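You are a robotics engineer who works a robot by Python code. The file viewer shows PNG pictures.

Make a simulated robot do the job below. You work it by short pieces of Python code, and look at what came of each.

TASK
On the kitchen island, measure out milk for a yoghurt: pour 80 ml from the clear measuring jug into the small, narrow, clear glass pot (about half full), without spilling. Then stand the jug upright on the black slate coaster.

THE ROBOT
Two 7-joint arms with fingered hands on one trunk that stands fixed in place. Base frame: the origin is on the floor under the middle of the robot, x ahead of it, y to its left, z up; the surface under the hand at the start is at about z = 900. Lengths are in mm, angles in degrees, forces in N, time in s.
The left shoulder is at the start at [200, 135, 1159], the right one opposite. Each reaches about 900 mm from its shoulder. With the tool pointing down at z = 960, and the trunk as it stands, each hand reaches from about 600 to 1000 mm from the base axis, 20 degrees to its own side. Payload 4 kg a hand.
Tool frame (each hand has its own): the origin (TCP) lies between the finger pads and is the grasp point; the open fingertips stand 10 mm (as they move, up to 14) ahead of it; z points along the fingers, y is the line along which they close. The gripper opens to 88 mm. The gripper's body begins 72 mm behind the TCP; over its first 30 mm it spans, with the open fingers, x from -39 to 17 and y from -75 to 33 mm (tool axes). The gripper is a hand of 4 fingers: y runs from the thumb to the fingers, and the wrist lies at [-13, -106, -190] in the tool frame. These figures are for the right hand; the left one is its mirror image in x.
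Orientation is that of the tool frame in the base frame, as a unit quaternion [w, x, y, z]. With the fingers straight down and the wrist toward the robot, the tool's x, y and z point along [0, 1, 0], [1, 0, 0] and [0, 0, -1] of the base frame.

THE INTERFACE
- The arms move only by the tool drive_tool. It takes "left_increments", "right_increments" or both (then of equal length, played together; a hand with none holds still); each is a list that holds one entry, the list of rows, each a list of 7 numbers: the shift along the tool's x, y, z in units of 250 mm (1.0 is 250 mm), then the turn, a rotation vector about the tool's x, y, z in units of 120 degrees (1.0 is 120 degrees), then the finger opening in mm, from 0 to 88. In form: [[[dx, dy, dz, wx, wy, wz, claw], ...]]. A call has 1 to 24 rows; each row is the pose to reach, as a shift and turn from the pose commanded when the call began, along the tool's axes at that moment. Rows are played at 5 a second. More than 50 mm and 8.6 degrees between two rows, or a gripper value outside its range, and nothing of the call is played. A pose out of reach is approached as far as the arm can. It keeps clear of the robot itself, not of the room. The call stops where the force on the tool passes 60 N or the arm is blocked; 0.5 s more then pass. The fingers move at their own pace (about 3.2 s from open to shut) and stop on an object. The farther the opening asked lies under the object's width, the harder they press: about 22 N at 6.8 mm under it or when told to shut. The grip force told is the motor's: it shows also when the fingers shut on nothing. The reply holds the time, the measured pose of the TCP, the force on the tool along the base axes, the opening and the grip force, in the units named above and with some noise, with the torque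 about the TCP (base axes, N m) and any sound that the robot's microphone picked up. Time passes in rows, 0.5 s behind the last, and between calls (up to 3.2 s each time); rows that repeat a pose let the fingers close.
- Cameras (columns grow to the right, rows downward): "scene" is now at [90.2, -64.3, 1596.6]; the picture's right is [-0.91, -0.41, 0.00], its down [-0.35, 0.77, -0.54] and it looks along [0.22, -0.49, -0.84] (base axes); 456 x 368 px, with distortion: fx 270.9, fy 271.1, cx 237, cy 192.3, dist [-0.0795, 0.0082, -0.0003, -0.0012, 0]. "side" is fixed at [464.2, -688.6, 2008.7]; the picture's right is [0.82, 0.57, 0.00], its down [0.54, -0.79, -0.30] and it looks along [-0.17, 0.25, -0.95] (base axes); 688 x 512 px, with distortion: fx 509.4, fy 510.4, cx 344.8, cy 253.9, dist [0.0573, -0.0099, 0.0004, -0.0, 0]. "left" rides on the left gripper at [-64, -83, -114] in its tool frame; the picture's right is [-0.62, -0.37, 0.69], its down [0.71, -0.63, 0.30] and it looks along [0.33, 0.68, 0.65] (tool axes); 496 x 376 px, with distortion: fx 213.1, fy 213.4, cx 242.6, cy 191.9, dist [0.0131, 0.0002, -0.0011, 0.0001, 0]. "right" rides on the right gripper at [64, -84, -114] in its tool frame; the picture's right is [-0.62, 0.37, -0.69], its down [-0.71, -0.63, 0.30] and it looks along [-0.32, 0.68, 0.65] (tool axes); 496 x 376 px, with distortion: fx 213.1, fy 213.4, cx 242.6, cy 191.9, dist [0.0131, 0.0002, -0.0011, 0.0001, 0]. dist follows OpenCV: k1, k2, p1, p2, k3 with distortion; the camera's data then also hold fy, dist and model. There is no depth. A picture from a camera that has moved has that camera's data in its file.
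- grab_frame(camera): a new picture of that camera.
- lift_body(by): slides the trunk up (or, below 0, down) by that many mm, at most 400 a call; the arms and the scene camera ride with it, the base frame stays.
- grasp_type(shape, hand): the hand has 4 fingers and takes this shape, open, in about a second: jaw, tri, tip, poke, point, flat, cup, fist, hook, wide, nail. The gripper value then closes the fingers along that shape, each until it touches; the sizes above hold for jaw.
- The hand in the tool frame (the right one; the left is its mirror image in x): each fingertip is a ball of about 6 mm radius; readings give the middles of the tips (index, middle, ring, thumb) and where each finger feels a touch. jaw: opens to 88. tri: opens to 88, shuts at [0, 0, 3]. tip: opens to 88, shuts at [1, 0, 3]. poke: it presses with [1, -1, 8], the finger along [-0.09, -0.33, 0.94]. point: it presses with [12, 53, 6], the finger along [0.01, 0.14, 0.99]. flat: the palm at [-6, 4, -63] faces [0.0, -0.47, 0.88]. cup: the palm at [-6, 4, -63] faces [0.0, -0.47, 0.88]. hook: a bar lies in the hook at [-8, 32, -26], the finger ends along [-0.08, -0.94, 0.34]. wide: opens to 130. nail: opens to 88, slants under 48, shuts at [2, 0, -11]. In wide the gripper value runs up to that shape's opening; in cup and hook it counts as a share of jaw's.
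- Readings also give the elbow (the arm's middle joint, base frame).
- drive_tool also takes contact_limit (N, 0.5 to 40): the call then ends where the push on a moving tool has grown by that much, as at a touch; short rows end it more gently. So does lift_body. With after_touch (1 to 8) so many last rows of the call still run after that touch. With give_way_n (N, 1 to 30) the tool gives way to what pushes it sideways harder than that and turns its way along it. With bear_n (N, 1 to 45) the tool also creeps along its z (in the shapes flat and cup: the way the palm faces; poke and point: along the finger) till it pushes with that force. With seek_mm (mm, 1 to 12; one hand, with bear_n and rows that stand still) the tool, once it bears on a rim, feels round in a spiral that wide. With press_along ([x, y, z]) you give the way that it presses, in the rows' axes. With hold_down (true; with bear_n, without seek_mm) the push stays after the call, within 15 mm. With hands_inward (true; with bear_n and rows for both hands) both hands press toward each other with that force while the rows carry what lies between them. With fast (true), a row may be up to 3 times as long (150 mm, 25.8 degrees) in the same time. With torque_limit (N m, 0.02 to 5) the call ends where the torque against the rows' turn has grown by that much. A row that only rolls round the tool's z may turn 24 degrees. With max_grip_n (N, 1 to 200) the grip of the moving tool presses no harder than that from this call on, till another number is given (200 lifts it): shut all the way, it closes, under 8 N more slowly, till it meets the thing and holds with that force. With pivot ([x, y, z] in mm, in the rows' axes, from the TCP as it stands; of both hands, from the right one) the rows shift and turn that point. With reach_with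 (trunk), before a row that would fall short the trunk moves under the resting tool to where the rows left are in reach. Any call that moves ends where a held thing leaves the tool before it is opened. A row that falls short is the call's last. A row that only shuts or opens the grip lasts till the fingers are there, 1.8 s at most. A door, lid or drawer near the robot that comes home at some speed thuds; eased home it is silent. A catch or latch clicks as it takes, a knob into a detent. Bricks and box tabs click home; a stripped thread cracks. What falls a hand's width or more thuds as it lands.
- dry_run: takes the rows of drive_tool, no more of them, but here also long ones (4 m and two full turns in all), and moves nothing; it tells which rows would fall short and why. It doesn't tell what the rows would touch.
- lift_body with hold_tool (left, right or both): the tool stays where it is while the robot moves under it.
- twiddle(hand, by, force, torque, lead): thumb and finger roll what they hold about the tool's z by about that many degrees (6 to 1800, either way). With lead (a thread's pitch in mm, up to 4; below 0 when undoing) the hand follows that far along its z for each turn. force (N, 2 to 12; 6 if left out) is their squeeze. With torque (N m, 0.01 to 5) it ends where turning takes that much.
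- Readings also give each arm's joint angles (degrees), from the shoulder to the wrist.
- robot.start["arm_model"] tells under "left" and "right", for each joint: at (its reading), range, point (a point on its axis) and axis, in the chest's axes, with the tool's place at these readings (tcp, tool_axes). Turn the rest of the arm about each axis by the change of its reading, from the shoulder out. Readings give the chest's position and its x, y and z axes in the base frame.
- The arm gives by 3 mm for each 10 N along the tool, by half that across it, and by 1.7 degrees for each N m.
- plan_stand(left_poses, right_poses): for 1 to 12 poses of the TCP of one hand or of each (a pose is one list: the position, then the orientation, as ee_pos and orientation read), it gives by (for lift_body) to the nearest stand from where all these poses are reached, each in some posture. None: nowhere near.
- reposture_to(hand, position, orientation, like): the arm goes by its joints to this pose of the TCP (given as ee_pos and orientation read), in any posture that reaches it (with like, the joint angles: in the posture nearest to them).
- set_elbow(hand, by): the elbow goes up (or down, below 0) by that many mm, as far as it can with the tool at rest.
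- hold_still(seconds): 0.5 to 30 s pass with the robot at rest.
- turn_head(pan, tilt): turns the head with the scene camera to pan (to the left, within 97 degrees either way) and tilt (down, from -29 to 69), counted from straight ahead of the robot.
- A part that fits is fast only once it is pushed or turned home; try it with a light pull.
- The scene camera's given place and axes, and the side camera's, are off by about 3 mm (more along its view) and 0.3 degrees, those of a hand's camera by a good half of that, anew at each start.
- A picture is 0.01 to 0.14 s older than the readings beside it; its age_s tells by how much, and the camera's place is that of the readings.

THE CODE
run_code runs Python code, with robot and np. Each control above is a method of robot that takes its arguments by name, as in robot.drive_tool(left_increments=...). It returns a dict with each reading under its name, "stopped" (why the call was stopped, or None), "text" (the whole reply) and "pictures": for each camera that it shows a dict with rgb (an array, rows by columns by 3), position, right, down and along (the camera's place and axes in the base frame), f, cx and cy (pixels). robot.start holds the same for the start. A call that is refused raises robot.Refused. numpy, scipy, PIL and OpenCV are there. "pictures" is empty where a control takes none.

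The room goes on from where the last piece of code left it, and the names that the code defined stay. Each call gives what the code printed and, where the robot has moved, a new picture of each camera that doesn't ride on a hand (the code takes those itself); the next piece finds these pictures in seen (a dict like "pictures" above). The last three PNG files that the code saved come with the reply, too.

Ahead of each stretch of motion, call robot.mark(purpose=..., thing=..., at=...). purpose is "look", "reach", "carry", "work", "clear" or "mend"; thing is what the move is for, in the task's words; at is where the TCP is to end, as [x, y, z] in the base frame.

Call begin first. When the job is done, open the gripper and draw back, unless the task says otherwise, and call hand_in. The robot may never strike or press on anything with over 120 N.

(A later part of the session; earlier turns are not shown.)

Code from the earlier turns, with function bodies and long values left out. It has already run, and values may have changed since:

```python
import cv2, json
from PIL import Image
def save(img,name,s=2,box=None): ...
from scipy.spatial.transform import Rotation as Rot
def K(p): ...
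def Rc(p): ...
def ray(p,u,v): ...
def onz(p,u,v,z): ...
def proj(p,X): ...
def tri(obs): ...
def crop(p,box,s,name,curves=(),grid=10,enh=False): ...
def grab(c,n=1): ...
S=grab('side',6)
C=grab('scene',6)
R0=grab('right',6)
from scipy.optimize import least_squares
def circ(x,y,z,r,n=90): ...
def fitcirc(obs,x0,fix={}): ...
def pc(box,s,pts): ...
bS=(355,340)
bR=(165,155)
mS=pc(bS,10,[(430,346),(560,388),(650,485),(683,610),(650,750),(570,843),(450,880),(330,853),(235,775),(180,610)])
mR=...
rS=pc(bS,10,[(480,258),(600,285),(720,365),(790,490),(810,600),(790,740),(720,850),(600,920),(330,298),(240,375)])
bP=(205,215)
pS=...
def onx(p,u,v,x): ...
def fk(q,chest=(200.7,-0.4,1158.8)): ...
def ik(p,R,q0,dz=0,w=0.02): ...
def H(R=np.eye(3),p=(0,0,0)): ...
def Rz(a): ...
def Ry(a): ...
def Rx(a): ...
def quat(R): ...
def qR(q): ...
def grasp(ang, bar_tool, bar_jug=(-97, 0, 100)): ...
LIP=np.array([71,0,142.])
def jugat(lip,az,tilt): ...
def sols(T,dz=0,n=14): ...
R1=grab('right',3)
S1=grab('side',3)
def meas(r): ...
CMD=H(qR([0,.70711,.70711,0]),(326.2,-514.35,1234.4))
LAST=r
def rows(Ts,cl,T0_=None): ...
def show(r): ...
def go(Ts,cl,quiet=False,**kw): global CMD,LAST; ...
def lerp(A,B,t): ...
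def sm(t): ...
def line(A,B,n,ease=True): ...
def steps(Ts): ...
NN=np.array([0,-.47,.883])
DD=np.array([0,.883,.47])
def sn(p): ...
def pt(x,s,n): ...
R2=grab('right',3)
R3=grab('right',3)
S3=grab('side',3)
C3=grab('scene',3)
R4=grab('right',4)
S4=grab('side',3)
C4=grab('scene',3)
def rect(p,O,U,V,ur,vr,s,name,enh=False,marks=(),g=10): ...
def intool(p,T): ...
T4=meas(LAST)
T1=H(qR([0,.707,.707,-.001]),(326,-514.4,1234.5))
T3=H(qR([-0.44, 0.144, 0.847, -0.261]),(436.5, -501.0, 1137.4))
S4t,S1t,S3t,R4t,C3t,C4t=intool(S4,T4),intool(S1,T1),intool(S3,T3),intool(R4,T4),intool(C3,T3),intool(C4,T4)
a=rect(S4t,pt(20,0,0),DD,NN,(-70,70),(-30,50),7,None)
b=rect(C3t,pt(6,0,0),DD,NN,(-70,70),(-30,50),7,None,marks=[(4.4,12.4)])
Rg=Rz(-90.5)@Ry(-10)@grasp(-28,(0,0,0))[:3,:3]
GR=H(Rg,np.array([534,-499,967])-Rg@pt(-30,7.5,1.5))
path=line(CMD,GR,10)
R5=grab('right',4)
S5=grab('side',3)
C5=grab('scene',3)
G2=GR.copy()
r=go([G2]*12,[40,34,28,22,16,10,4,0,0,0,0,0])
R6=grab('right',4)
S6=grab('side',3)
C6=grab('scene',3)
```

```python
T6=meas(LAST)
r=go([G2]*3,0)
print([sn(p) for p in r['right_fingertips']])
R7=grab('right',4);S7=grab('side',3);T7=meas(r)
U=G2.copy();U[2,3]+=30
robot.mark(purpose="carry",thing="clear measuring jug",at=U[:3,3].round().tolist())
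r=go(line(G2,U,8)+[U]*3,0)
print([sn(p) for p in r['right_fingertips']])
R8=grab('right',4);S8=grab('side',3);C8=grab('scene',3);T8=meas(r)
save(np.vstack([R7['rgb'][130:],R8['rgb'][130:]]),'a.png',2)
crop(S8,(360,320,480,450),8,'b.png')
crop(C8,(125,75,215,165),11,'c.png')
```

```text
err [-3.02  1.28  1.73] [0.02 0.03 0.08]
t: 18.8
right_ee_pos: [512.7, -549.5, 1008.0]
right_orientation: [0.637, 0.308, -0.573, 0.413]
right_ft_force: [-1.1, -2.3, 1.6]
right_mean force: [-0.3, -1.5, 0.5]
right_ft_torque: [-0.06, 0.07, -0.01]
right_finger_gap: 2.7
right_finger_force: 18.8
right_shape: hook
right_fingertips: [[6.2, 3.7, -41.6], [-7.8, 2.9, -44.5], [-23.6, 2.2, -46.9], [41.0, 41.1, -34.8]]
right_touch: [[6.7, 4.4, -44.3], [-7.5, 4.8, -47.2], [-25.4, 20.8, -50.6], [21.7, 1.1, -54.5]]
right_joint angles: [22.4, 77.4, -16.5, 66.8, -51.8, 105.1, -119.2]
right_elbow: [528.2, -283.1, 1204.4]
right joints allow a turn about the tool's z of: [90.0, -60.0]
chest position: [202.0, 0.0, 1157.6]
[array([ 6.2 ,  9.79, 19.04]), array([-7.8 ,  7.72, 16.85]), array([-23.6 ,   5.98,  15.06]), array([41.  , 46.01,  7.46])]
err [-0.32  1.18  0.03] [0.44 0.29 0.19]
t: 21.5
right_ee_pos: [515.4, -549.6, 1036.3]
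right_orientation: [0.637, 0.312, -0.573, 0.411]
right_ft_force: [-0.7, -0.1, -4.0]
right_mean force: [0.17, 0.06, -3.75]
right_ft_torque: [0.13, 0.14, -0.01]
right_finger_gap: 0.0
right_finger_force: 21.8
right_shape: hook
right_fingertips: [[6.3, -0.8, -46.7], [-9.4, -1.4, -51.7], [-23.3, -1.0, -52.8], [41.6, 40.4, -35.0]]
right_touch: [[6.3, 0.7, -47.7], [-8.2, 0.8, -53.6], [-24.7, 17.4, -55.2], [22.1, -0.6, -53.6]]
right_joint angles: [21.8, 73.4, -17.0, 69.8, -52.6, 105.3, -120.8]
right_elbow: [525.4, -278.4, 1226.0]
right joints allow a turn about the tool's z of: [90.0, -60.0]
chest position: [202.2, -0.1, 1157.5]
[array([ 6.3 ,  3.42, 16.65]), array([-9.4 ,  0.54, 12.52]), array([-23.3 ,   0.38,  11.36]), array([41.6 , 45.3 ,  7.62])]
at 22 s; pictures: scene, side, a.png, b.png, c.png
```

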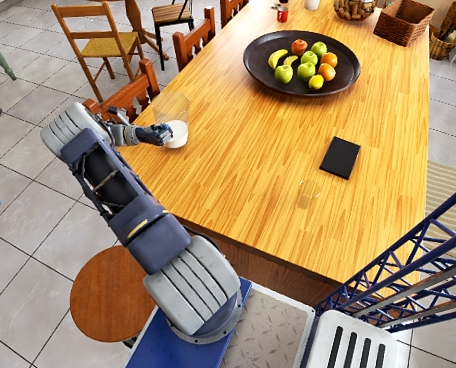

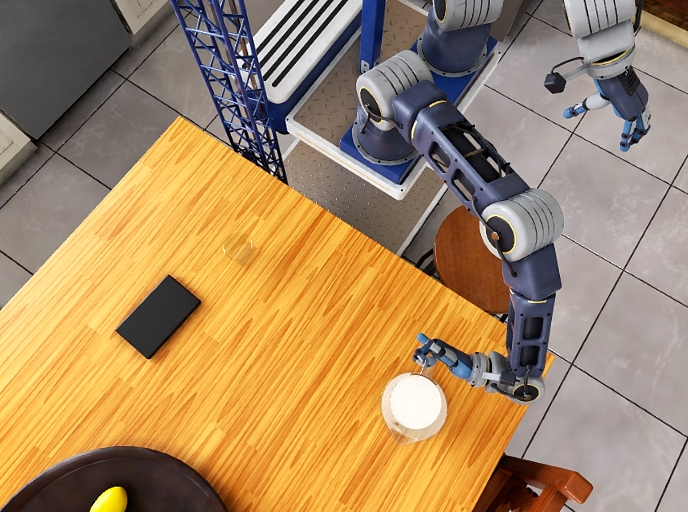

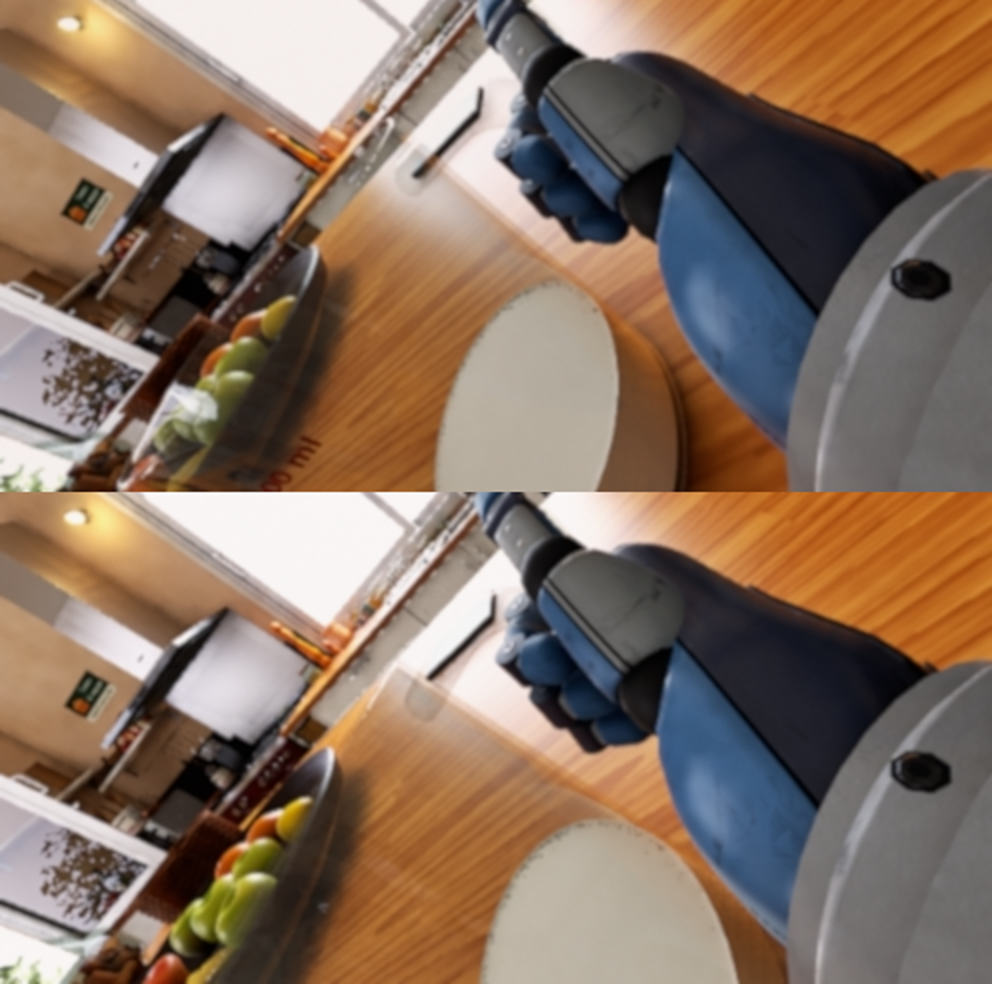

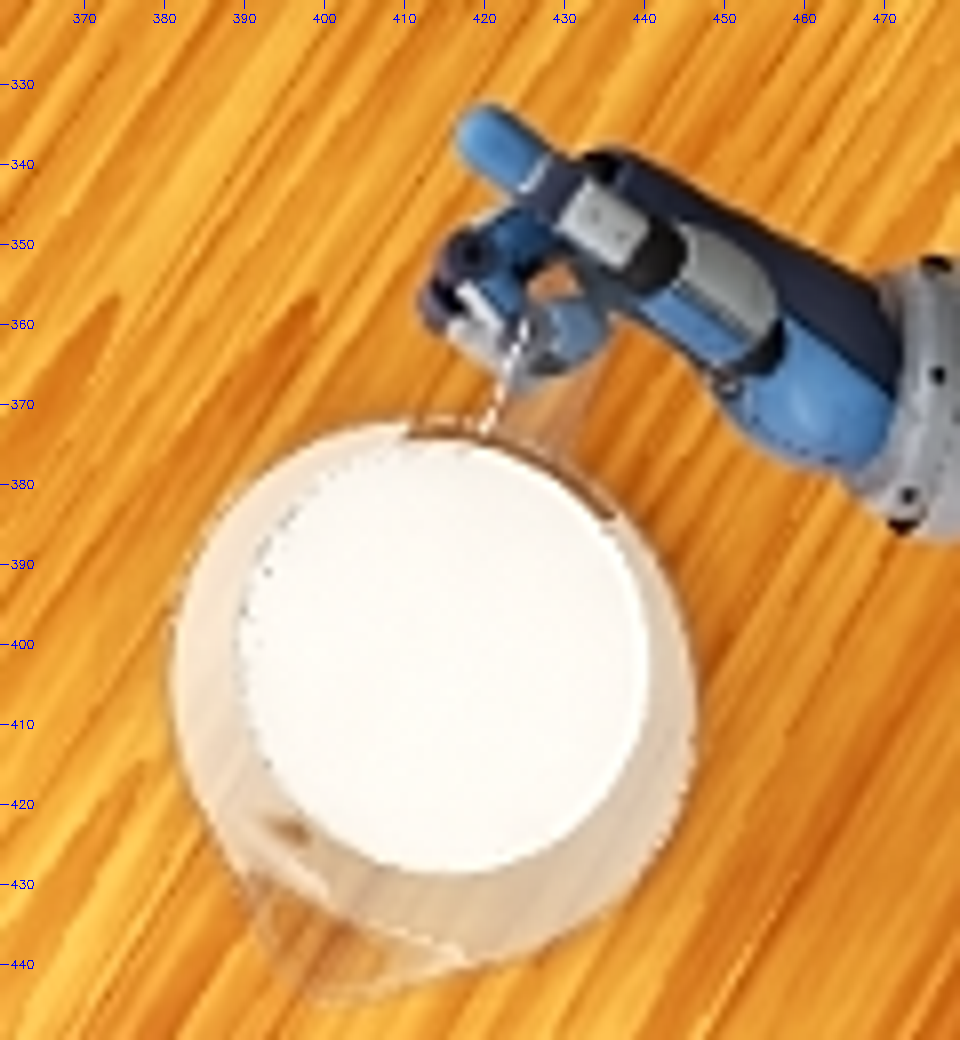

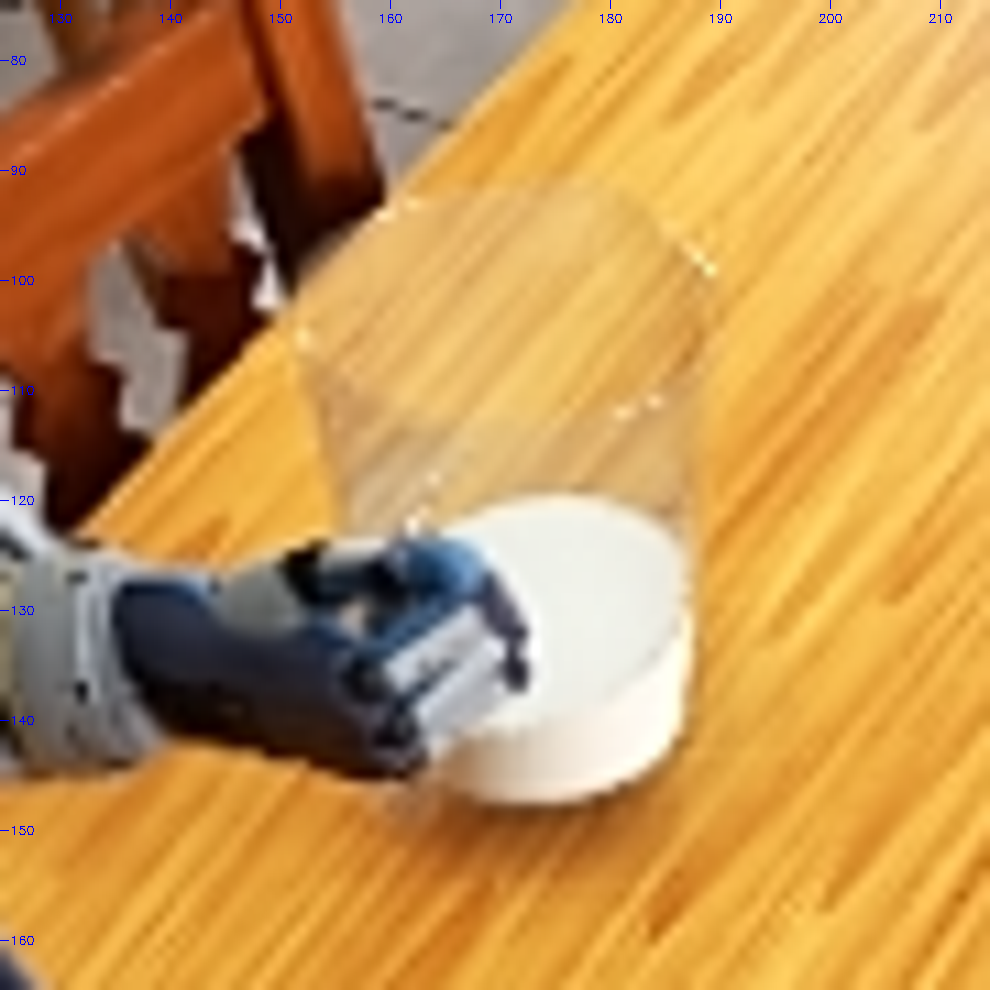

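```python
bC=(140,85)
mC=pc(bC,11,[(480,412),(560,428),(615,475),(625,530),(590,600),(520,640),(450,647),(370,630),(320,580),(312,530),(345,470),(410,425)])
mR5=[(x/2-.25,y/2-.25) for x,y in [(550,547),(585,565),(603,620),(603,690),(590,745),(427,740),(437,675),(470,605),(510,562)]]
mR4=[(x/2-.25,y/2-.25) for x,y in [(435,601),(465,618),(477,665),(470,720),(320,735),(345,680),(390,625)]]
print('milk',fitcirc([(S,mS),(R0,mR),(C4,mC),(R5,mR5),(R4,mR4)],[534,-600,930,50]))
print('milk hand only',fitcirc([(R0,mR),(R5,mR5),(R4,mR4)],[534,-600,930,50]))
bR0=pc(bR,10,[(168,610),(190,710),(260,790),(340,820),(185,510)])
bC4=pc(bC,11,[(648,590),(620,660),(550,705),(480,717),(400,700),(355,665)])
bR5=[(x/2-.25,y/2-.25) for x,y in [(655,635),(667,690),(667,740)]]
print('base',fitcirc([(R0,bR0),(C4,bC4),(R5,bR5)],[534,-600,900,50]))
rC=pc(bC,11,[(205,270),(230,345),(310,395),(420,405),(545,350),(612,260),(235,205),(305,150)])
print('rim',fitcirc([(S,rS),(C4,rC)],[534,-600,1039,58]))
cur=[circ(534.2,-601,1039,58.7),circ(534.2,-601,930.5,51),circ(534.2,-601,900,49.5),np.array([[533,-672,1039.]])]
crop(R5,(40,150,380,376),3,'a.png',cur,grid=20)
crop(C4,(140,85,215,175),11,'b.png',cur)
crop(R2,(240,210,350,310),9,'c.png',cur,enh=True)
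```

```text
milk (array([ 532.01, -599.09,  936.59,   50.82]), array([-2.5, -2.2, -1.1, -0.2,  1. ,  2.9,  3.2,  2.9,  2.3, -0.1, -1.5, -2.2, -3.4, -1.2, -0.7, -0.7,  0.2,  0.8,  1.5,  1.7,  0.5, -0.6, -0.2,
       -3.3, -5.2, -5.3, -1.5,  0.9,  0.6,  1.6,  1.1,  1.2,  0.7,  1.5,  1.3,  0.9, -1.4, -1.5, -1.3,  0.1,  1.5,  0.4,  0.4,  2. ,  0.6,  0.9,
        1.2, -0.3,  1.6,  1.3]))
milk hand only (array([ 530.25, -598.71,  936.67,   50.5 ]), array([-0.4, -0.4, -1.4,  0.4,  0. , -0.8, -0.7, -0.5,  0.1,  0.7,  0.2, -0.2,  0. ,  0.3, -1.2, -0.5,  0.1,  0.9,  1.3, -0.8, -1.1,  0.5, -0.3,
        0.9,  1.9,  0. ,  1. , -0.1]))
base (array([ 529.34, -597.23,  906.55,   50.24]), array([ 0.5,  2.3,  2.2,  1.4,  0.4, -3. , -1.9, -1. , -0.7, -0.3,  0.3, -0.7, -0.2,  0.7]))
rim (array([ 535.08, -599.95, 1039.22,   58.53]), array([ 0. , -0.8, -0.6, -1.8, -1.9, -0.9, -0. ,  0. ,  0.5,  0.9,  0.2,  0.2,  1.7,  2.9, -1.6, -2.1,  0.8,  2.4]))
at 22 s; pictures: a.png, b.png, c.png
```

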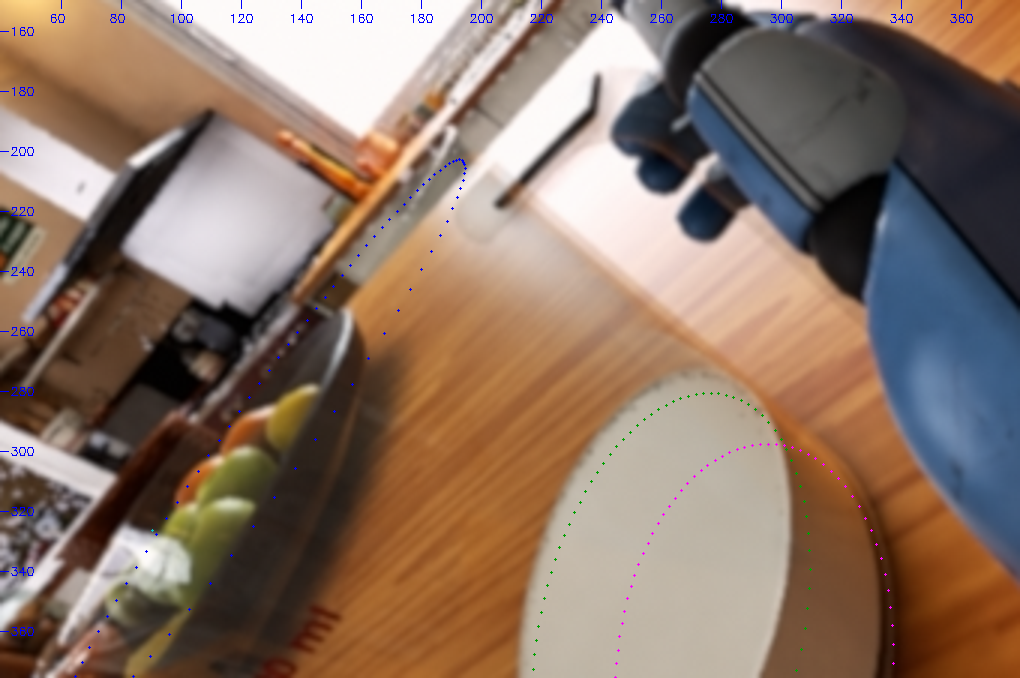

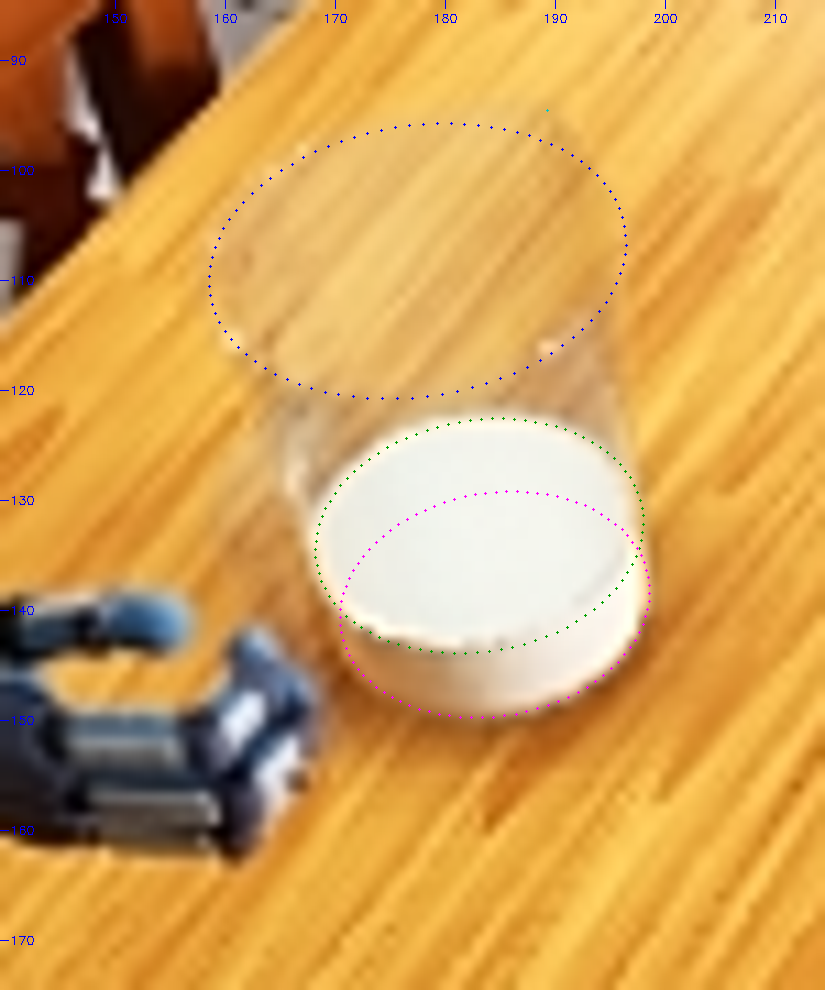

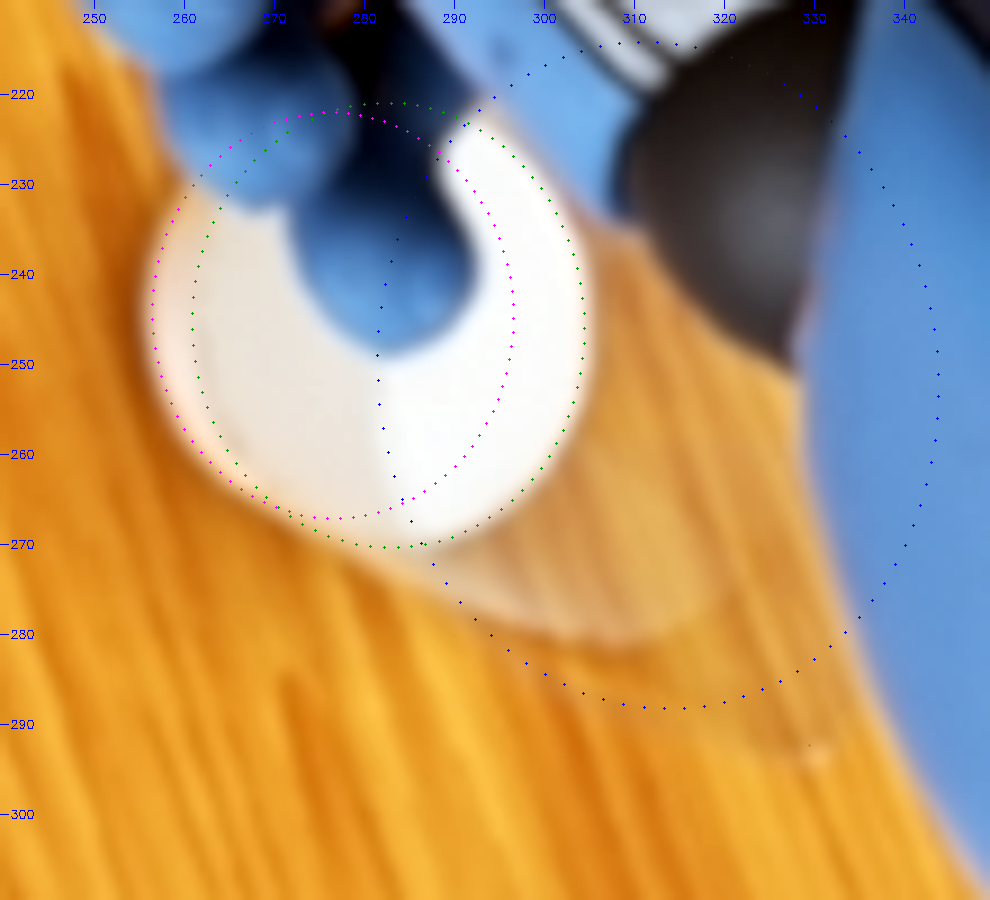

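```python
def pj(p,X):
    Xc=(np.asarray(X,float)-np.array(p['position']))@Rc(p).T;x=Xc[...,0]/Xc[...,2];y=Xc[...,1]/Xc[...,2]
    k1,k2,p1,p2,_=p['dist'];r2=x*x+y*y;d=1+k1*r2+k2*r2*r2
    uv=np.stack([p['f']*(x*d+2*p1*x*y+p2*(r2+2*x*x))+p['cx'],p['fy']*(y*d+p1*(r2+2*y*y)+2*p2*x*y)+p['cy']],-1)
    uv[(Xc[...,2]<1)|(r2>3)]=-999
    return uv
def corr(p,d):
    q=dict(p);U_,_,Vt=np.linalg.svd(Rc(p));R=(U_@Vt).T
    q['position']=np.array(p['position'])+R@d[:3];R=R@Rot.from_rotvec(np.radians(d[3:6])).as_matrix()
    q['right'],q['down'],q['along']=R.T;return q
gx,gy=np.meshgrid(np.arange(-300,760,1.),np.arange(-950,-330,1.))
def ortho(p,z):
    uv=pj(p,np.stack([gx,gy,np.full_like(gx,z)],-1)).astype(np.float32)
    rgb=np.asarray(p['rgb']).astype(np.float32)
    ok=((rgb[...,0]>rgb[...,2]*1.5+10)&(rgb[...,0]>110)).astype(np.float32);ok=cv2.erode(ok,np.ones((5,5)))
    g=cv2.remap(np.log(rgb[...,1]+10),uv[...,0],uv[...,1],cv2.INTER_CUBIC);m=cv2.remap(ok,uv[...,0],uv[...,1],cv2.INTER_LINEAR)>0.99
    g=cv2.GaussianBlur(g,(0,0),1.5)-cv2.GaussianBlur(g,(0,0),7)
    return g,m
views=[('S',S4,0),('C',C4,1),('R0',R0,2),('R1',R1,2),('R2',R2,2),('R3',R3,2),('R4',R4,2),('R5',R5,2)]
CAL=np.zeros((3,6));ZT=900.
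for it in range(2):
    Sv=corr(S4,CAL[0]);g0,m0=ortho(Sv,ZT);M=[]
    for nm,p,k in views[1:]:
        pv=corr(p,CAL[k]);g,m=ortho(pv,ZT);n=0
        for y in range(50,570,30):
            for x in range(50,1010,30):
                h=30;w=12
                if not(m0[y-h:y+h,x-h:x+h].all() and m[y-h-w:y+h+w,x-h-w:x+h+w].all()): continue
                cc=cv2.matchTemplate(g[y-h-w:y+h+w,x-h-w:x+h+w],g0[y-h:y+h,x-h:x+h],cv2.TM_CCOEFF_NORMED)
                j,i=np.unravel_index(cc.argmax(),cc.shape)
                if cc.max()<0.75 or min(i,j)==0 or max(i,j)==2*w: continue
                di=(cc[j,i-1]-cc[j,i+1])/(2*(cc[j,i-1]-2*cc[j,i]+cc[j,i+1]));dj=(cc[j-1,i]-cc[j+1,i])/(2*(cc[j-1,i]-2*cc[j,i]+cc[j+1,i]))
                X=np.array([[gx[y,x],gy[y,x],ZT]]);Y=X+[i+di-w,j+dj-w,0]
                M.append((nm,pj(Sv,X)[0],pj(pv,Y)[0]));n+=1
        print(nm,n,end='; ')
    def onzs(p,uv,z):
        x=cv2.undistortPoints(np.array(uv,float).reshape(-1,1,2),K(p),np.array(p['dist'],float))[:,0]
        d=np.c_[x,np.ones(len(x))]@Rc(p);o=np.array(p['position']);return o+d*((z-o[2])/d[:,2:3])
    def res(v):
        c=v[:18].reshape(3,6);z=v[18];out=[]
        for nm,p,k in views[1:]:
            mm=[m for m in M if m[0]==nm]
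            if not mm: continue
            e=onzs(corr(S4,c[0]),[m[1] for m in mm],z)-onzs(corr(p,c[k]),[m[2] for m in mm],z)
            out+=[e[:,0]/0.7,e[:,1]/1.5]
        sg=np.array([[2,2,4,.2,.2,.2]]*2+[[1.2,1.2,2,.12,.12,.12]])
        return np.concatenate(out+[(c/sg).ravel()])
    sol=least_squares(res,np.r_[CAL.ravel(),ZT],loss='soft_l1');CAL=sol.x[:18].reshape(3,6);ZT=sol.x[18]
    print('\n',CAL,ZT,np.sqrt(np.mean(sol.fun**2)))
```

```text
C 287; R0 52; R1 99; R2 121; R3 78; R4 10; R5 11; 
 [[-0.77 -4.45  6.72 -0.04  0.28  0.57]
 [-8.38 -0.11 -0.42 -0.05  0.4   0.98]
 [ 1.05 -2.99  2.23 -0.2   0.16  0.59]] 903.1760469793147 0.7787521807042592
C 276; R0 54; R1 98; R2 116; R3 80; R4 10; R5 10; 
 [[-0.64 -5.06  5.37 -0.04  0.26  0.48]
 [-7.39  0.05 -1.76 -0.06  0.34  0.91]
 [ 0.75 -2.76  1.35 -0.11  0.19  0.54]] 903.3859390866203 0.7707715395648709
at 22 s; pictures: none, as the robot has not moved
```

```python
cS=lambda p:corr(p,CAL[0]);cC=lambda p:corr(p,CAL[1]);cR=lambda p:corr(p,CAL[2])
print('before',np.sqrt(np.mean(res(np.r_[np.zeros(18),900])**2)))
print(C['position'],C4['position'],C['right'],C4['right'])
print('milk',fitcirc([(cS(S),mS),(cR(R0),mR),(cC(C4),mC),(cR(R5),mR5),(cR(R4),mR4)],[534,-600,930,50]))
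print('base',fitcirc([(cR(R0),bR0),(cC(C4),bC4),(cR(R5),bR5)],[534,-600,900,50]))
print('rim',fitcirc([(cS(S),rS),(cC(C4),rC)],[534,-600,1039,58]))
print('corner',tri([(cS(S),555,356.5),(cC(C),84.5,176.5),(cR(R0),173.5,96),(cR(R2),313.5,115)]))
print('corner2',tri([(cS(S),179,115.5),(cR(R3),55,133.5),(cR(R4),287.5,117.5),(cR(R5),296,94.5)]))
print('spout',tri([(cS(S),*pc(bS,10,[(275,925)])[0]),(cR(R0),*pc(bR,10,[(925,705)])[0]),(cR(R2),331,294)]))
pR3=pc((70,185),14,[(345,208),(270,240),(195,330),(152,470),(170,600),(260,650),(370,590),(460,480),(490,380),(460,280)])
print('pot rim',fitcirc([(cS(S),pS),(cR(R3),pR3),(cC(C),[(298.6,184),(302,180.3),(315.8,196.4),(319.7,192.3)])],[77,-529,970,31]))
pb3=pc((70,185),14,[(715,342),(640,375),(580,450),(562,530),(590,610),(645,645),(720,560),(765,440),(755,365)])
pbS=pc(bP,14,[(385,560),(420,480),(490,430),(580,420),(670,480),(690,570),(640,665),(540,712),(440,670)])
print('pot base',fitcirc([(cS(S),pbS),(cR(R3),pb3)],[77,-529,905,24]))
co=[tri([(cS(S),*a),(cC(C),*b),(cR(R3),*c)]) for a,b,c in [((168,274),(348.5,177.3),(62,267)),((200,300.5),(319,166),(91,281)),((147.5,358),(333.3,135.5),(53,362)),((115,330),(360,145.3),(28,342))]]
print(co)
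```

```text
before 3.0203999242441784
[  90.2  -64.3 1596.6] [  91.   -64.3 1596. ] [-0.91 -0.41  0.  ] [-0.91 -0.41  0.  ]
milk (array([ 531.8 , -596.77,  940.01,   50.35]), array([ 0.1, -0.1, -0. , -0.4, -0.4,  0.7,  0.8,  0.8,  1. ,  0.3, -1. , -0.3, -0.7,  1.3,  0.9, -0.2, -0.4, -0.9, -0.8, -0.5, -1. , -1.2,  1.4,
       -0.5, -2. , -2.4, -0.1,  0.7, -0.8, -0.9, -1.6, -1. , -0.4,  1.9,  1.2,  1.8, -0.1, -0.3, -0.5, -1.5, -0.4, -1.5, -0.8,  2.5,  1.8,  2.1,
        2. , -0.9,  1.1,  1.2]))
base (array([ 530.28, -597.19,  907.89,   49.62]), array([-0.4,  0.7,  0.4, -0.1,  0.7, -0.3,  0. , -0.3, -1.1, -1.7, -1.3,  1.5,  0.9,  1. ]))
rim (array([ 531.86, -597.16, 1044.73,   58.24]), array([ 0.2, -0.2,  0.5, -0.5, -0.7,  0. ,  0.4, -0.2, -0.1, -0.2, -1.1, -1.2,  0.6,  2.6, -1. , -0.9, -0.1,  1.9]))
corner (array([ 761.93, -332.19,  900.55]), [np.float64(0.7), np.float64(2.5), np.float64(1.3), np.float64(3.1)])
corner2 (array([-273.24, -325.88,  899.09]), [np.float64(3.8), np.float64(2.2), np.float64(3.3), np.float64(1.6)])
spout (array([ 528.71, -668.13, 1047.52]), [np.float64(1.9), np.float64(2.1), np.float64(1.5)])
pot rim (array([  78.2 , -521.85,  970.14,   30.67]), array([ 1.2,  0.9, -0.4, -0.7, -1. , -1.4, -0.4,  0.4,  0.3,  0.4,  1.4, -0.6,  0.2,  0.1, -1.2, -1.8,  0.6,  1.1, -1.2,  0.1,  1. , -1.3,  0.6,
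        1.6, -0.5,  0.5]))
pot base (array([  79.05, -522.69,  911.35,   22.84]), array([ 1.8,  1.3,  1.1,  1.5,  1.4,  1.3,  1.6,  2.5,  0.6,  0.8, -2.2, -2.7, -2.1, -0.8,  1.9, -5.1, -3.4,  0.6]))
[(array([ -28.08, -651.79,  914.81]), [np.float64(1.4), np.float64(1.7), np.float64(1.8)]), (array([  68.52, -657.91,  915.36]), [np.float64(1.5), np.float64(1.8), np.float64(2.3)]), (array([  54.37, -811.42,  918.83]), [np.float64(1.7), np.float64(0.5), np.float64(1.9)]), (array([ -41.17, -807.61,  914.04]), [np.float64(1.2), np.float64(0.8), np.float64(1.3)])]
at 22 s; pictures: none, as the robot has not moved
```

```python
def tf(T,X): return np.atleast_2d(X)@T[:3,:3].T+T[:3,3]
HJ=142;
def rin(z): return 48.8+(z-4)*(56.3-48.8)/(HJ-4)
def milkcurve(T,h,n=360):
    # intersection of the level plane through axis height h with inner wall
    t=np.linspace(0,2*np.pi,n,endpoint=False);u=T[2,:3];a=u[0]*np.cos(t)+u[1]*np.sin(t)
    k=(56.3-48.8)/(HJ-4);r0=rin(0);z=(u[2]*h-a*r0)/(u[2]+a*k)
    return tf(T,np.c_[rin(z)*np.cos(t),rin(z)*np.sin(t),z])
def jcurves(T,h=37):
    return dict(rim=tf(T,circ(0,0,HJ,58.2,360)),milk=milkcurve(T,h),base=tf(T,circ(0,0,5,49.5,360)),lip=tf(T,LIP))
def cdist(p,X,pts):
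    uv=pj(p,X);pts=np.array(pts,float)
    if len(uv)==1: return (pts-uv).ravel()
    out=[]
    for q in pts:
        i=np.argmin(((uv-q)**2).sum(1));t=uv[(i+1)%len(uv)]-uv[i-1];t/=np.linalg.norm(t)+1e-9
        out.append(t[0]*(q-uv[i])[1]-t[1]*(q-uv[i])[0])
    return np.array(out)
def fitjug(obs,T0,h=37):
    c=np.array([0,0,70.])
    def mk(v): return T0@H(p=c+v[:3])@H(Rot.from_rotvec(np.radians(v[3:6])).as_matrix())@H(p=-c)
    def f(v):
        cv=jcurves(mk(v),h);return np.concatenate([w*cdist(p,cv[k],pts) for p,k,pts,w in obs]+[v*0.01])
    s=least_squares(f,np.zeros(6),diff_step=None,x_scale=1.0);return mk(s.x),s.fun
def desc(T):
    a=Rot.from_matrix(T[:3,:3]).as_euler('ZYX',degrees=True);return f"base {T[:3,3]} az,tilt,roll {a} lip {tf(T,LIP)[0]}"
b=(360,320)
o=[(cS(S8),'rim',pc(b,8,[(400,421),(290,457),(205,540),(170,640),(180,750),(560,470),(650,570),(695,690),(680,810),(610,910)]),1),
   (cS(S8),'milk',pc(b,8,[(240,640),(262,745),(340,840),(450,873),(560,835),(630,750),(648,650),(615,545),(280,530)]),1),
   (cS(S8),'lip',pc(b,8,[(320,1002)]),1),
   (cC(C8),'milk',pc((125,75),11,[(470,515),(560,494),(640,515),(682,570),(665,650),(600,705),(540,722)]),1),
   (cC(C8),'base',pc((125,75),11,[(692,660),(665,745),(600,792),(530,803),(460,785)]),1),
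   (cC(C8),'rim',pc((125,75),11,[(302,335),(385,215),(712,272),(655,400),(622,412),(500,425)]),.5),
   (cR(R8),'milk',[(x/2-.25,(y-492)/2+130-.25) for x,y in [(483,975),(495,905),(535,845),(595,820),(660,840),(712,905),(735,975)]],.4)]
J0=H(Rz(-91),(531.8,-597,903))
J8,e=fitjug(o,T8@np.linalg.inv(T6)@J0);print(desc(J8),e)
print('expected',desc(T8@np.linalg.inv(T6)@J0))
G=np.linalg.inv(J8)@T8
print('bar in hand',[sn(tf(np.linalg.inv(G),[-99,0,z])[0]) for z in (60,80,100,120)])
print('touch in jug',tf(G,[[6.3,0.7,-47.7],[-8.2,0.8,-53.6],[-24.7,17.4,-55.2],[22.1,-0.6,-53.6]]))
cv=[v[::4] for v in jcurves(J8).values()]
crop(cS(S8),(360,320,480,450),8,'a.png',cv);crop(cC(C8),(125,75,215,165),10,'b.png',cv);crop(cR(R8),(40,150,420,376),3,'c.png',cv,grid=20)
```

```text
base [ 561.62 -570.8   920.75] az,tilt,roll [-77.45  10.78   6.63] lip [ 566.51 -668.2  1046.03] [ 0.13 -0.08  0.02 -0.18 -0.85 -0.7  -1.1  -0.13  0.11 -0.1  -0.57 -0.29  0.57  0.77  0.12 -0.29 -0.74 -1.21 -1.47  0.34 -0.73 -0.54  0.17  0.21
 -0.29 -0.53 -0.49 -0.86  2.   -0.18  0.31  0.26 -0.67  0.07 -0.06  0.27  0.38  0.39  0.4  -0.66  1.21  1.38  0.33  0.28  1.    1.46 -0.12  0.22
 -0.12  0.06  0.11  0.13]
expected base [ 534.02 -596.39  931.07] az,tilt,roll [-90.88   0.42  -0.27] lip [ 533.57 -668.42 1072.54]
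bar in hand [array([-27.65,   5.43,  -9.47]), array([-9.1 ,  6.96, -2.15]), array([9.45, 8.48, 5.17]), array([28.  , 10.01, 12.49])]
touch in jug [[-87.96   1.87 100.37]
 [-87.21   3.23  84.8 ]
 [-93.03 -11.13  67.18]
 [-96.72   8.86 113.05]]
at 22 s; pictures: a.png, b.png, c.png
```

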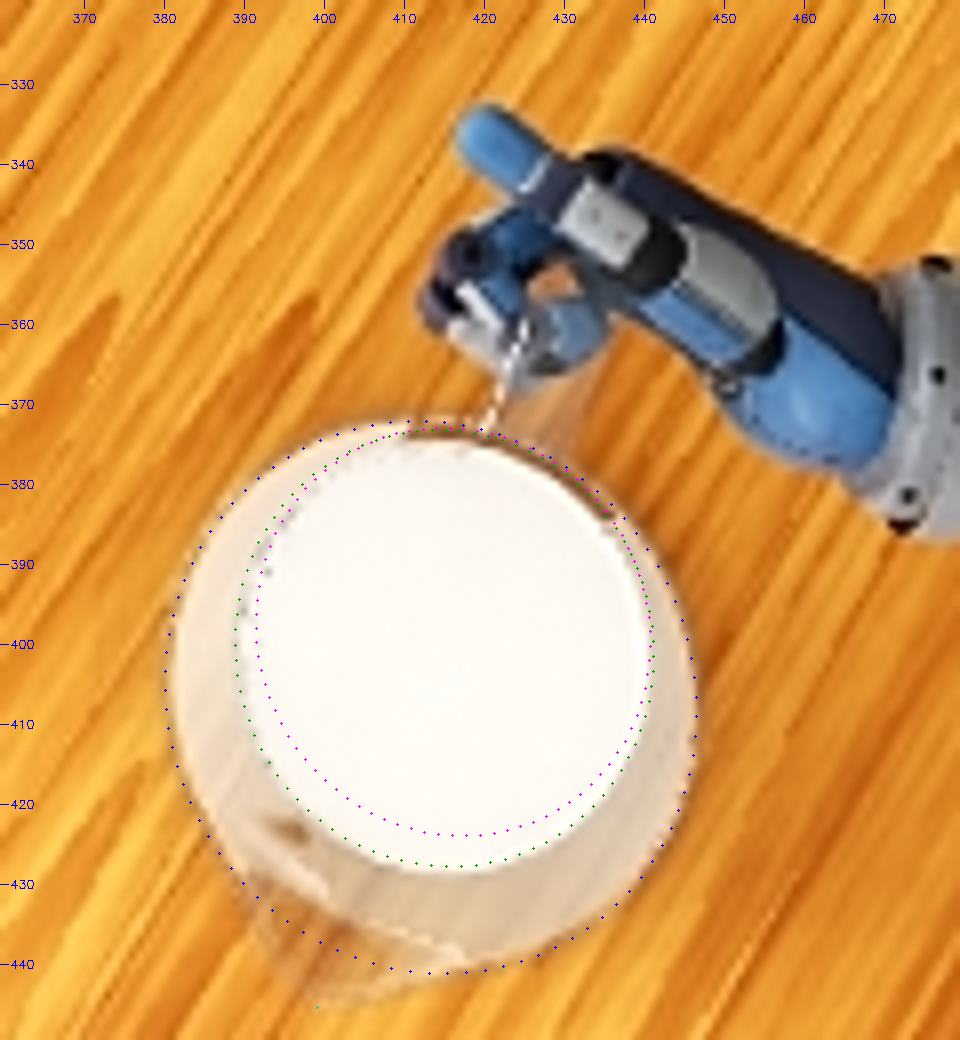

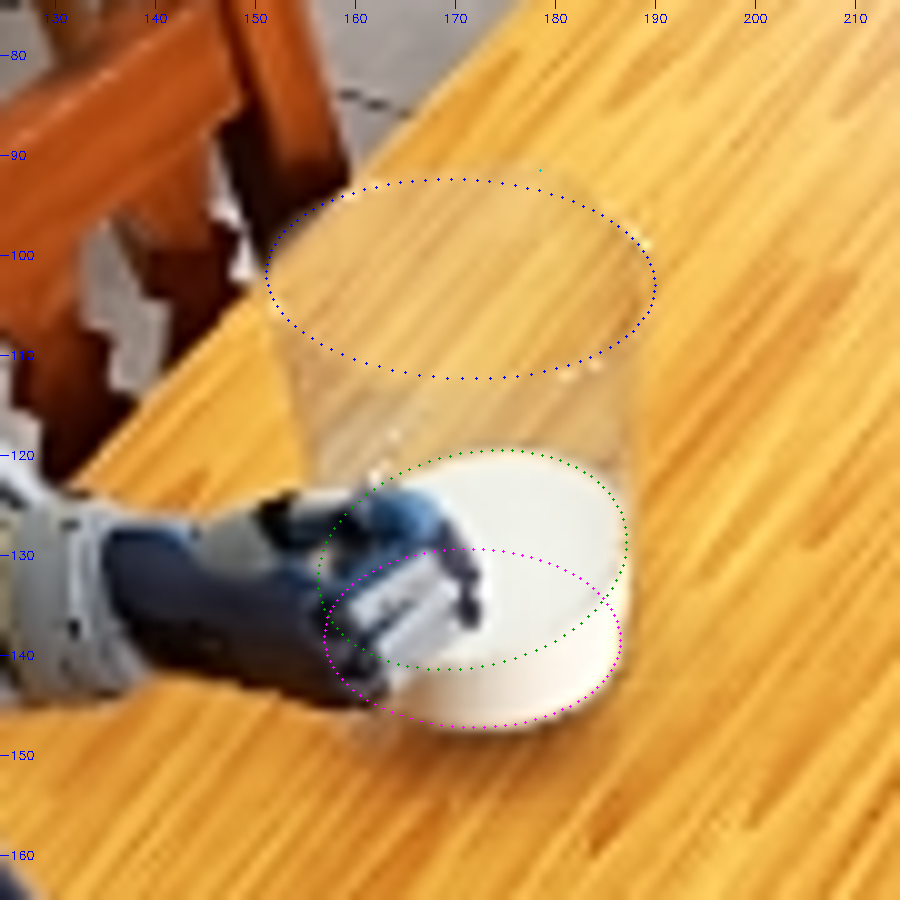

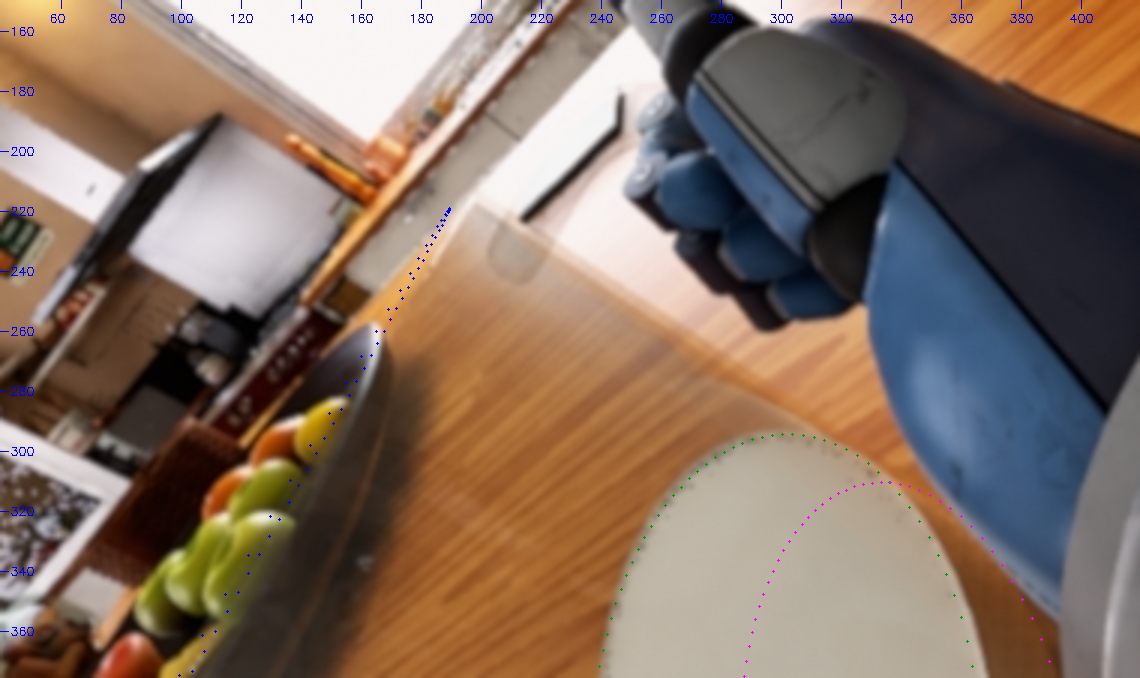

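```python
POT=np.array([78.,-523.,971.])
qn=np.array(LAST['right_joint angles'])
def carry(az,n=24):
    a0=Rot.from_matrix(J8[:3,:3]).as_euler('ZYX',degrees=True);p0=J8[:3,3]
    d=np.array([np.cos(np.radians(az)),np.sin(np.radians(az)),0])
    p1=POT-125*d;p1[2]=965
    off=np.linalg.inv(T8)@CMD;out=[]
    for i in range(n):
        t=(i+1)/n;s=sm(t)
        p=p0+(p1-p0)*s
        p[2]=p0[2]+(1000-p0[2])*sm(t/0.35)+(p1[2]-1000)*sm((t-0.72)/0.28)
        p[1]-=55*np.sin(np.pi*s**1.8)
        k=1-sm(t/0.35)
        out.append(H(Rz(a0[0]+(az-a0[0])*s)@Ry(a0[1]*k)@Rx(a0[2]*k),p)@G@lerp(off,np.eye(4),s))
    return out
for az in (20,35,50):
    q=qn.copy();pa=carry(az);print('az',az,steps(pa))
    pa2=pa+[jugat(POT+[0,0,20+(66-t)*1.6],az,t)@G for t in (20,40,55,68)]
    for i,T in enumerate(pa2):
        q,e=ik(T[:3,3],T[:3,:3],q)
        if i in(7,11,15,19,23,25,27): print(' ',i,T[:3,3].round(),q.round(),round(e,1),fk(q)[2][[3,5]].round().tolist(),tf(T,[64,-84,-114])[0].round())
    print(robot.dry_run(right_increments=rows(pa2[1:24:2]+pa2[24:],0))['text'])
    T=H(Rz(az),(13,-732,915))@G;q,e=ik(T[:3,3],T[:3,:3],q);print('  place',q.round(),e)
```

```text
az 20 (np.float64(40.225690802391995), np.float64(6.082522034767359))
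  7 [ 353. -561. 1111.] [ 15.  58. -33. 123. -82.  76. -79.] 0.0 [[505.0, -238.0, 1324.0], [470.0, -391.0, 1043.0]] [ 436. -433. 1139.]
  11 [ 203. -611. 1112.] [  38.   66.  -45.  141. -136.   86.  -31.] 0.0 [[452.0, -363.0, 1283.0], [242.0, -408.0, 1043.0]] [ 229. -460. 1139.]
  15 [  63. -643. 1112.] [  60.  105.  -78.  126. -148.  104.   21.] 0.0 [[339.0, -454.0, 1058.0], [18.0, -441.0, 1043.0]] [  26. -495. 1139.]
  19 [ -39. -626. 1099.] [  87.  118.  -94.  103. -133.  115.   36.] 9.2 [[180.0, -456.0, 993.0], [-139.0, -453.0, 1029.0]] [-120. -496. 1126.]
  23 [ -79. -610. 1077.] [  96.  118.  -96.   90. -132.  115.   33.] 40.4 [[131.0, -450.0, 994.0], [-190.0, -466.0, 1007.0]] [-175. -491. 1104.]
  25 [ -19. -588. 1088.] [  88.  118. -101.  103. -135.  115.    2.] 79.9 [[173.0, -457.0, 996.0], [-141.0, -466.0, 1065.0]] [ -88. -459. 1141.]
  27 [  18. -574. 1090.] [  78.  118. -101.  117. -144.  115.  -23.] 98.4 [[228.0, -457.0, 996.0], [-77.0, -447.0, 1097.0]] [ -25. -436. 1147.]
right hand would fall short: row 10, 11, 12, 13, 14, 15, 16 (row 10: joint 2, 6 at its end (1 is at the shoulder); short by 13.0 mm and 2.0 degrees; another posture of the arm reaches the last pose; with reach_with the robot looks for a place from which the rows are in reach)
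right fingertips at the last pose, as now bent (base frame): [[-14.0, -553.0, 1118.0], [-28.0, -557.0, 1111.0], [-38.0, -562.0, 1103.0], [15.0, -577.0, 1158.0]]
  place [  97.  110.  -87.   60. -154.  102.    8.] 0.0165863703859102
az 35 (np.float64(39.83370199909266), np.float64(7.017838780956691))
  7 [ 355. -573. 1111.] [ 16.  58. -34. 124. -87.  75. -76.] 0.0 [[504.0, -243.0, 1323.0], [461.0, -395.0, 1043.0]] [ 430. -439. 1139.]
  11 [ 211. -633. 1112.] [  41.   67.  -47.  138. -145.   90.  -28.] 0.0 [[440.0, -380.0, 1277.0], [224.0, -427.0, 1043.0]] [ 217. -480. 1139.]
  15 [  79. -675. 1112.] [  64.  108.  -83.  117. -147.  107.   24.] 0.0 [[317.0, -457.0, 1043.0], [-4.0, -485.0, 1043.0]] [  15. -536. 1139.]
  19 [ -15. -663. 1099.] [  91.  118. -101.   88. -131.  115.   36.] 18.0 [[159.0, -456.0, 997.0], [-153.0, -524.0, 1030.0]] [-124. -556. 1126.]
  23 [ -51. -647. 1077.] [ 107.  118. -113.   64. -126.  115.   31.] 43.2 [[72.0, -436.0, 1003.0], [-226.0, -557.0, 1012.0]] [-175. -557. 1104.]
  25 [   1. -611. 1088.] [ 120.  118. -147.   57. -108.  115.    2.] 82.2 [[17.0, -414.0, 1017.0], [-239.0, -588.0, 1105.0]] [ -99. -504. 1141.]
  27 [  33. -588. 1090.] [ 115.  118. -147.   71. -112.  115.  -13.] 111.1 [[42.0, -429.0, 1017.0], [-200.0, -580.0, 1165.0]] [ -44. -466. 1147.]
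right hand would fall short: row 10, 11, 12, 13, 14, 15, 16 (row 10: joint 2, 6 at its end (1 is at the shoulder); short by 25.0 mm and 6.0 degrees; another posture of the arm reaches the last pose; with reach_with the robot looks for a place from which the rows are in reach)
right fingertips at the last pose, as now bent (base frame): [[-3.0, -575.0, 1118.0], [-15.0, -583.0, 1111.0], [-24.0, -590.0, 1103.0], [32.0, -591.0, 1158.0]]
  place [ 112.  111. -105.   29. -145.   99.    8.] 0.011386111553427933
az 50 (np.float64(38.96064685406444), np.float64(7.953158608537318))
  7 [ 360. -583. 1111.] [ 16.  58. -34. 125. -92.  74. -73.] 0.0 [[503.0, -246.0, 1322.0], [453.0, -398.0, 1043.0]] [ 425. -444. 1139.]
  11 [ 223. -653. 1112.] [  43.   69.  -50.  135. -152.   93.  -25.] 0.0 [[433.0, -390.0, 1267.0], [209.0, -447.0, 1043.0]] [ 209. -500. 1139.]
  15 [ 103. -701. 1112.] [  67.  110.  -88.  107. -145.  110.   27.] 0.0 [[299.0, -460.0, 1034.0], [-15.0, -531.0, 1043.0]] [  13. -577. 1139.]
  19 [  18. -692. 1099.] [  97.  118. -113.   70. -126.  115.   35.] 21.4 [[127.0, -454.0, 1003.0], [-158.0, -599.0, 1033.0]] [-114. -614. 1126.]
  23 [ -14. -676. 1077.] [ 118.  118. -139.   41. -109.  115.   28.] 24.1 [[24.0, -417.0, 1015.0], [-221.0, -626.0, 1010.0]] [-157. -621. 1104.]
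  25 [  26. -628. 1088.] [ 116.  118. -147.   52. -105.  115.    0.] 68.3 [[36.0, -426.0, 1017.0], [-203.0, -632.0, 1080.0]] [ -98. -551. 1141.]
  27 [  52. -598. 1090.] [ 112.  118. -147.   64. -107.  115.  -17.] 106.9 [[55.0, -436.0, 1017.0], [-179.0, -621.0, 1136.0]] [ -55. -500. 1147.]
right hand would fall short: row 10, 11, 12, 13, 14, 15, 16 (row 10: joint 2, 6 at its end (1 is at the shoulder); short by 33.0 mm and 8.0 degrees; another posture of the arm reaches the last pose; with reach_with the robot looks for a place from which the rows are in reach)
right fingertips at the last pose, as now bent (base frame): [[13.0, -594.0, 1118.0], [4.0, -605.0, 1111.0], [-3.0, -614.0, 1103.0], [51.0, -601.0, 1158.0]]
  place [ 119.  110. -126.   13. -131.   98.    9.] 29.79737270892704
at 22 s; pictures: scene, side
```

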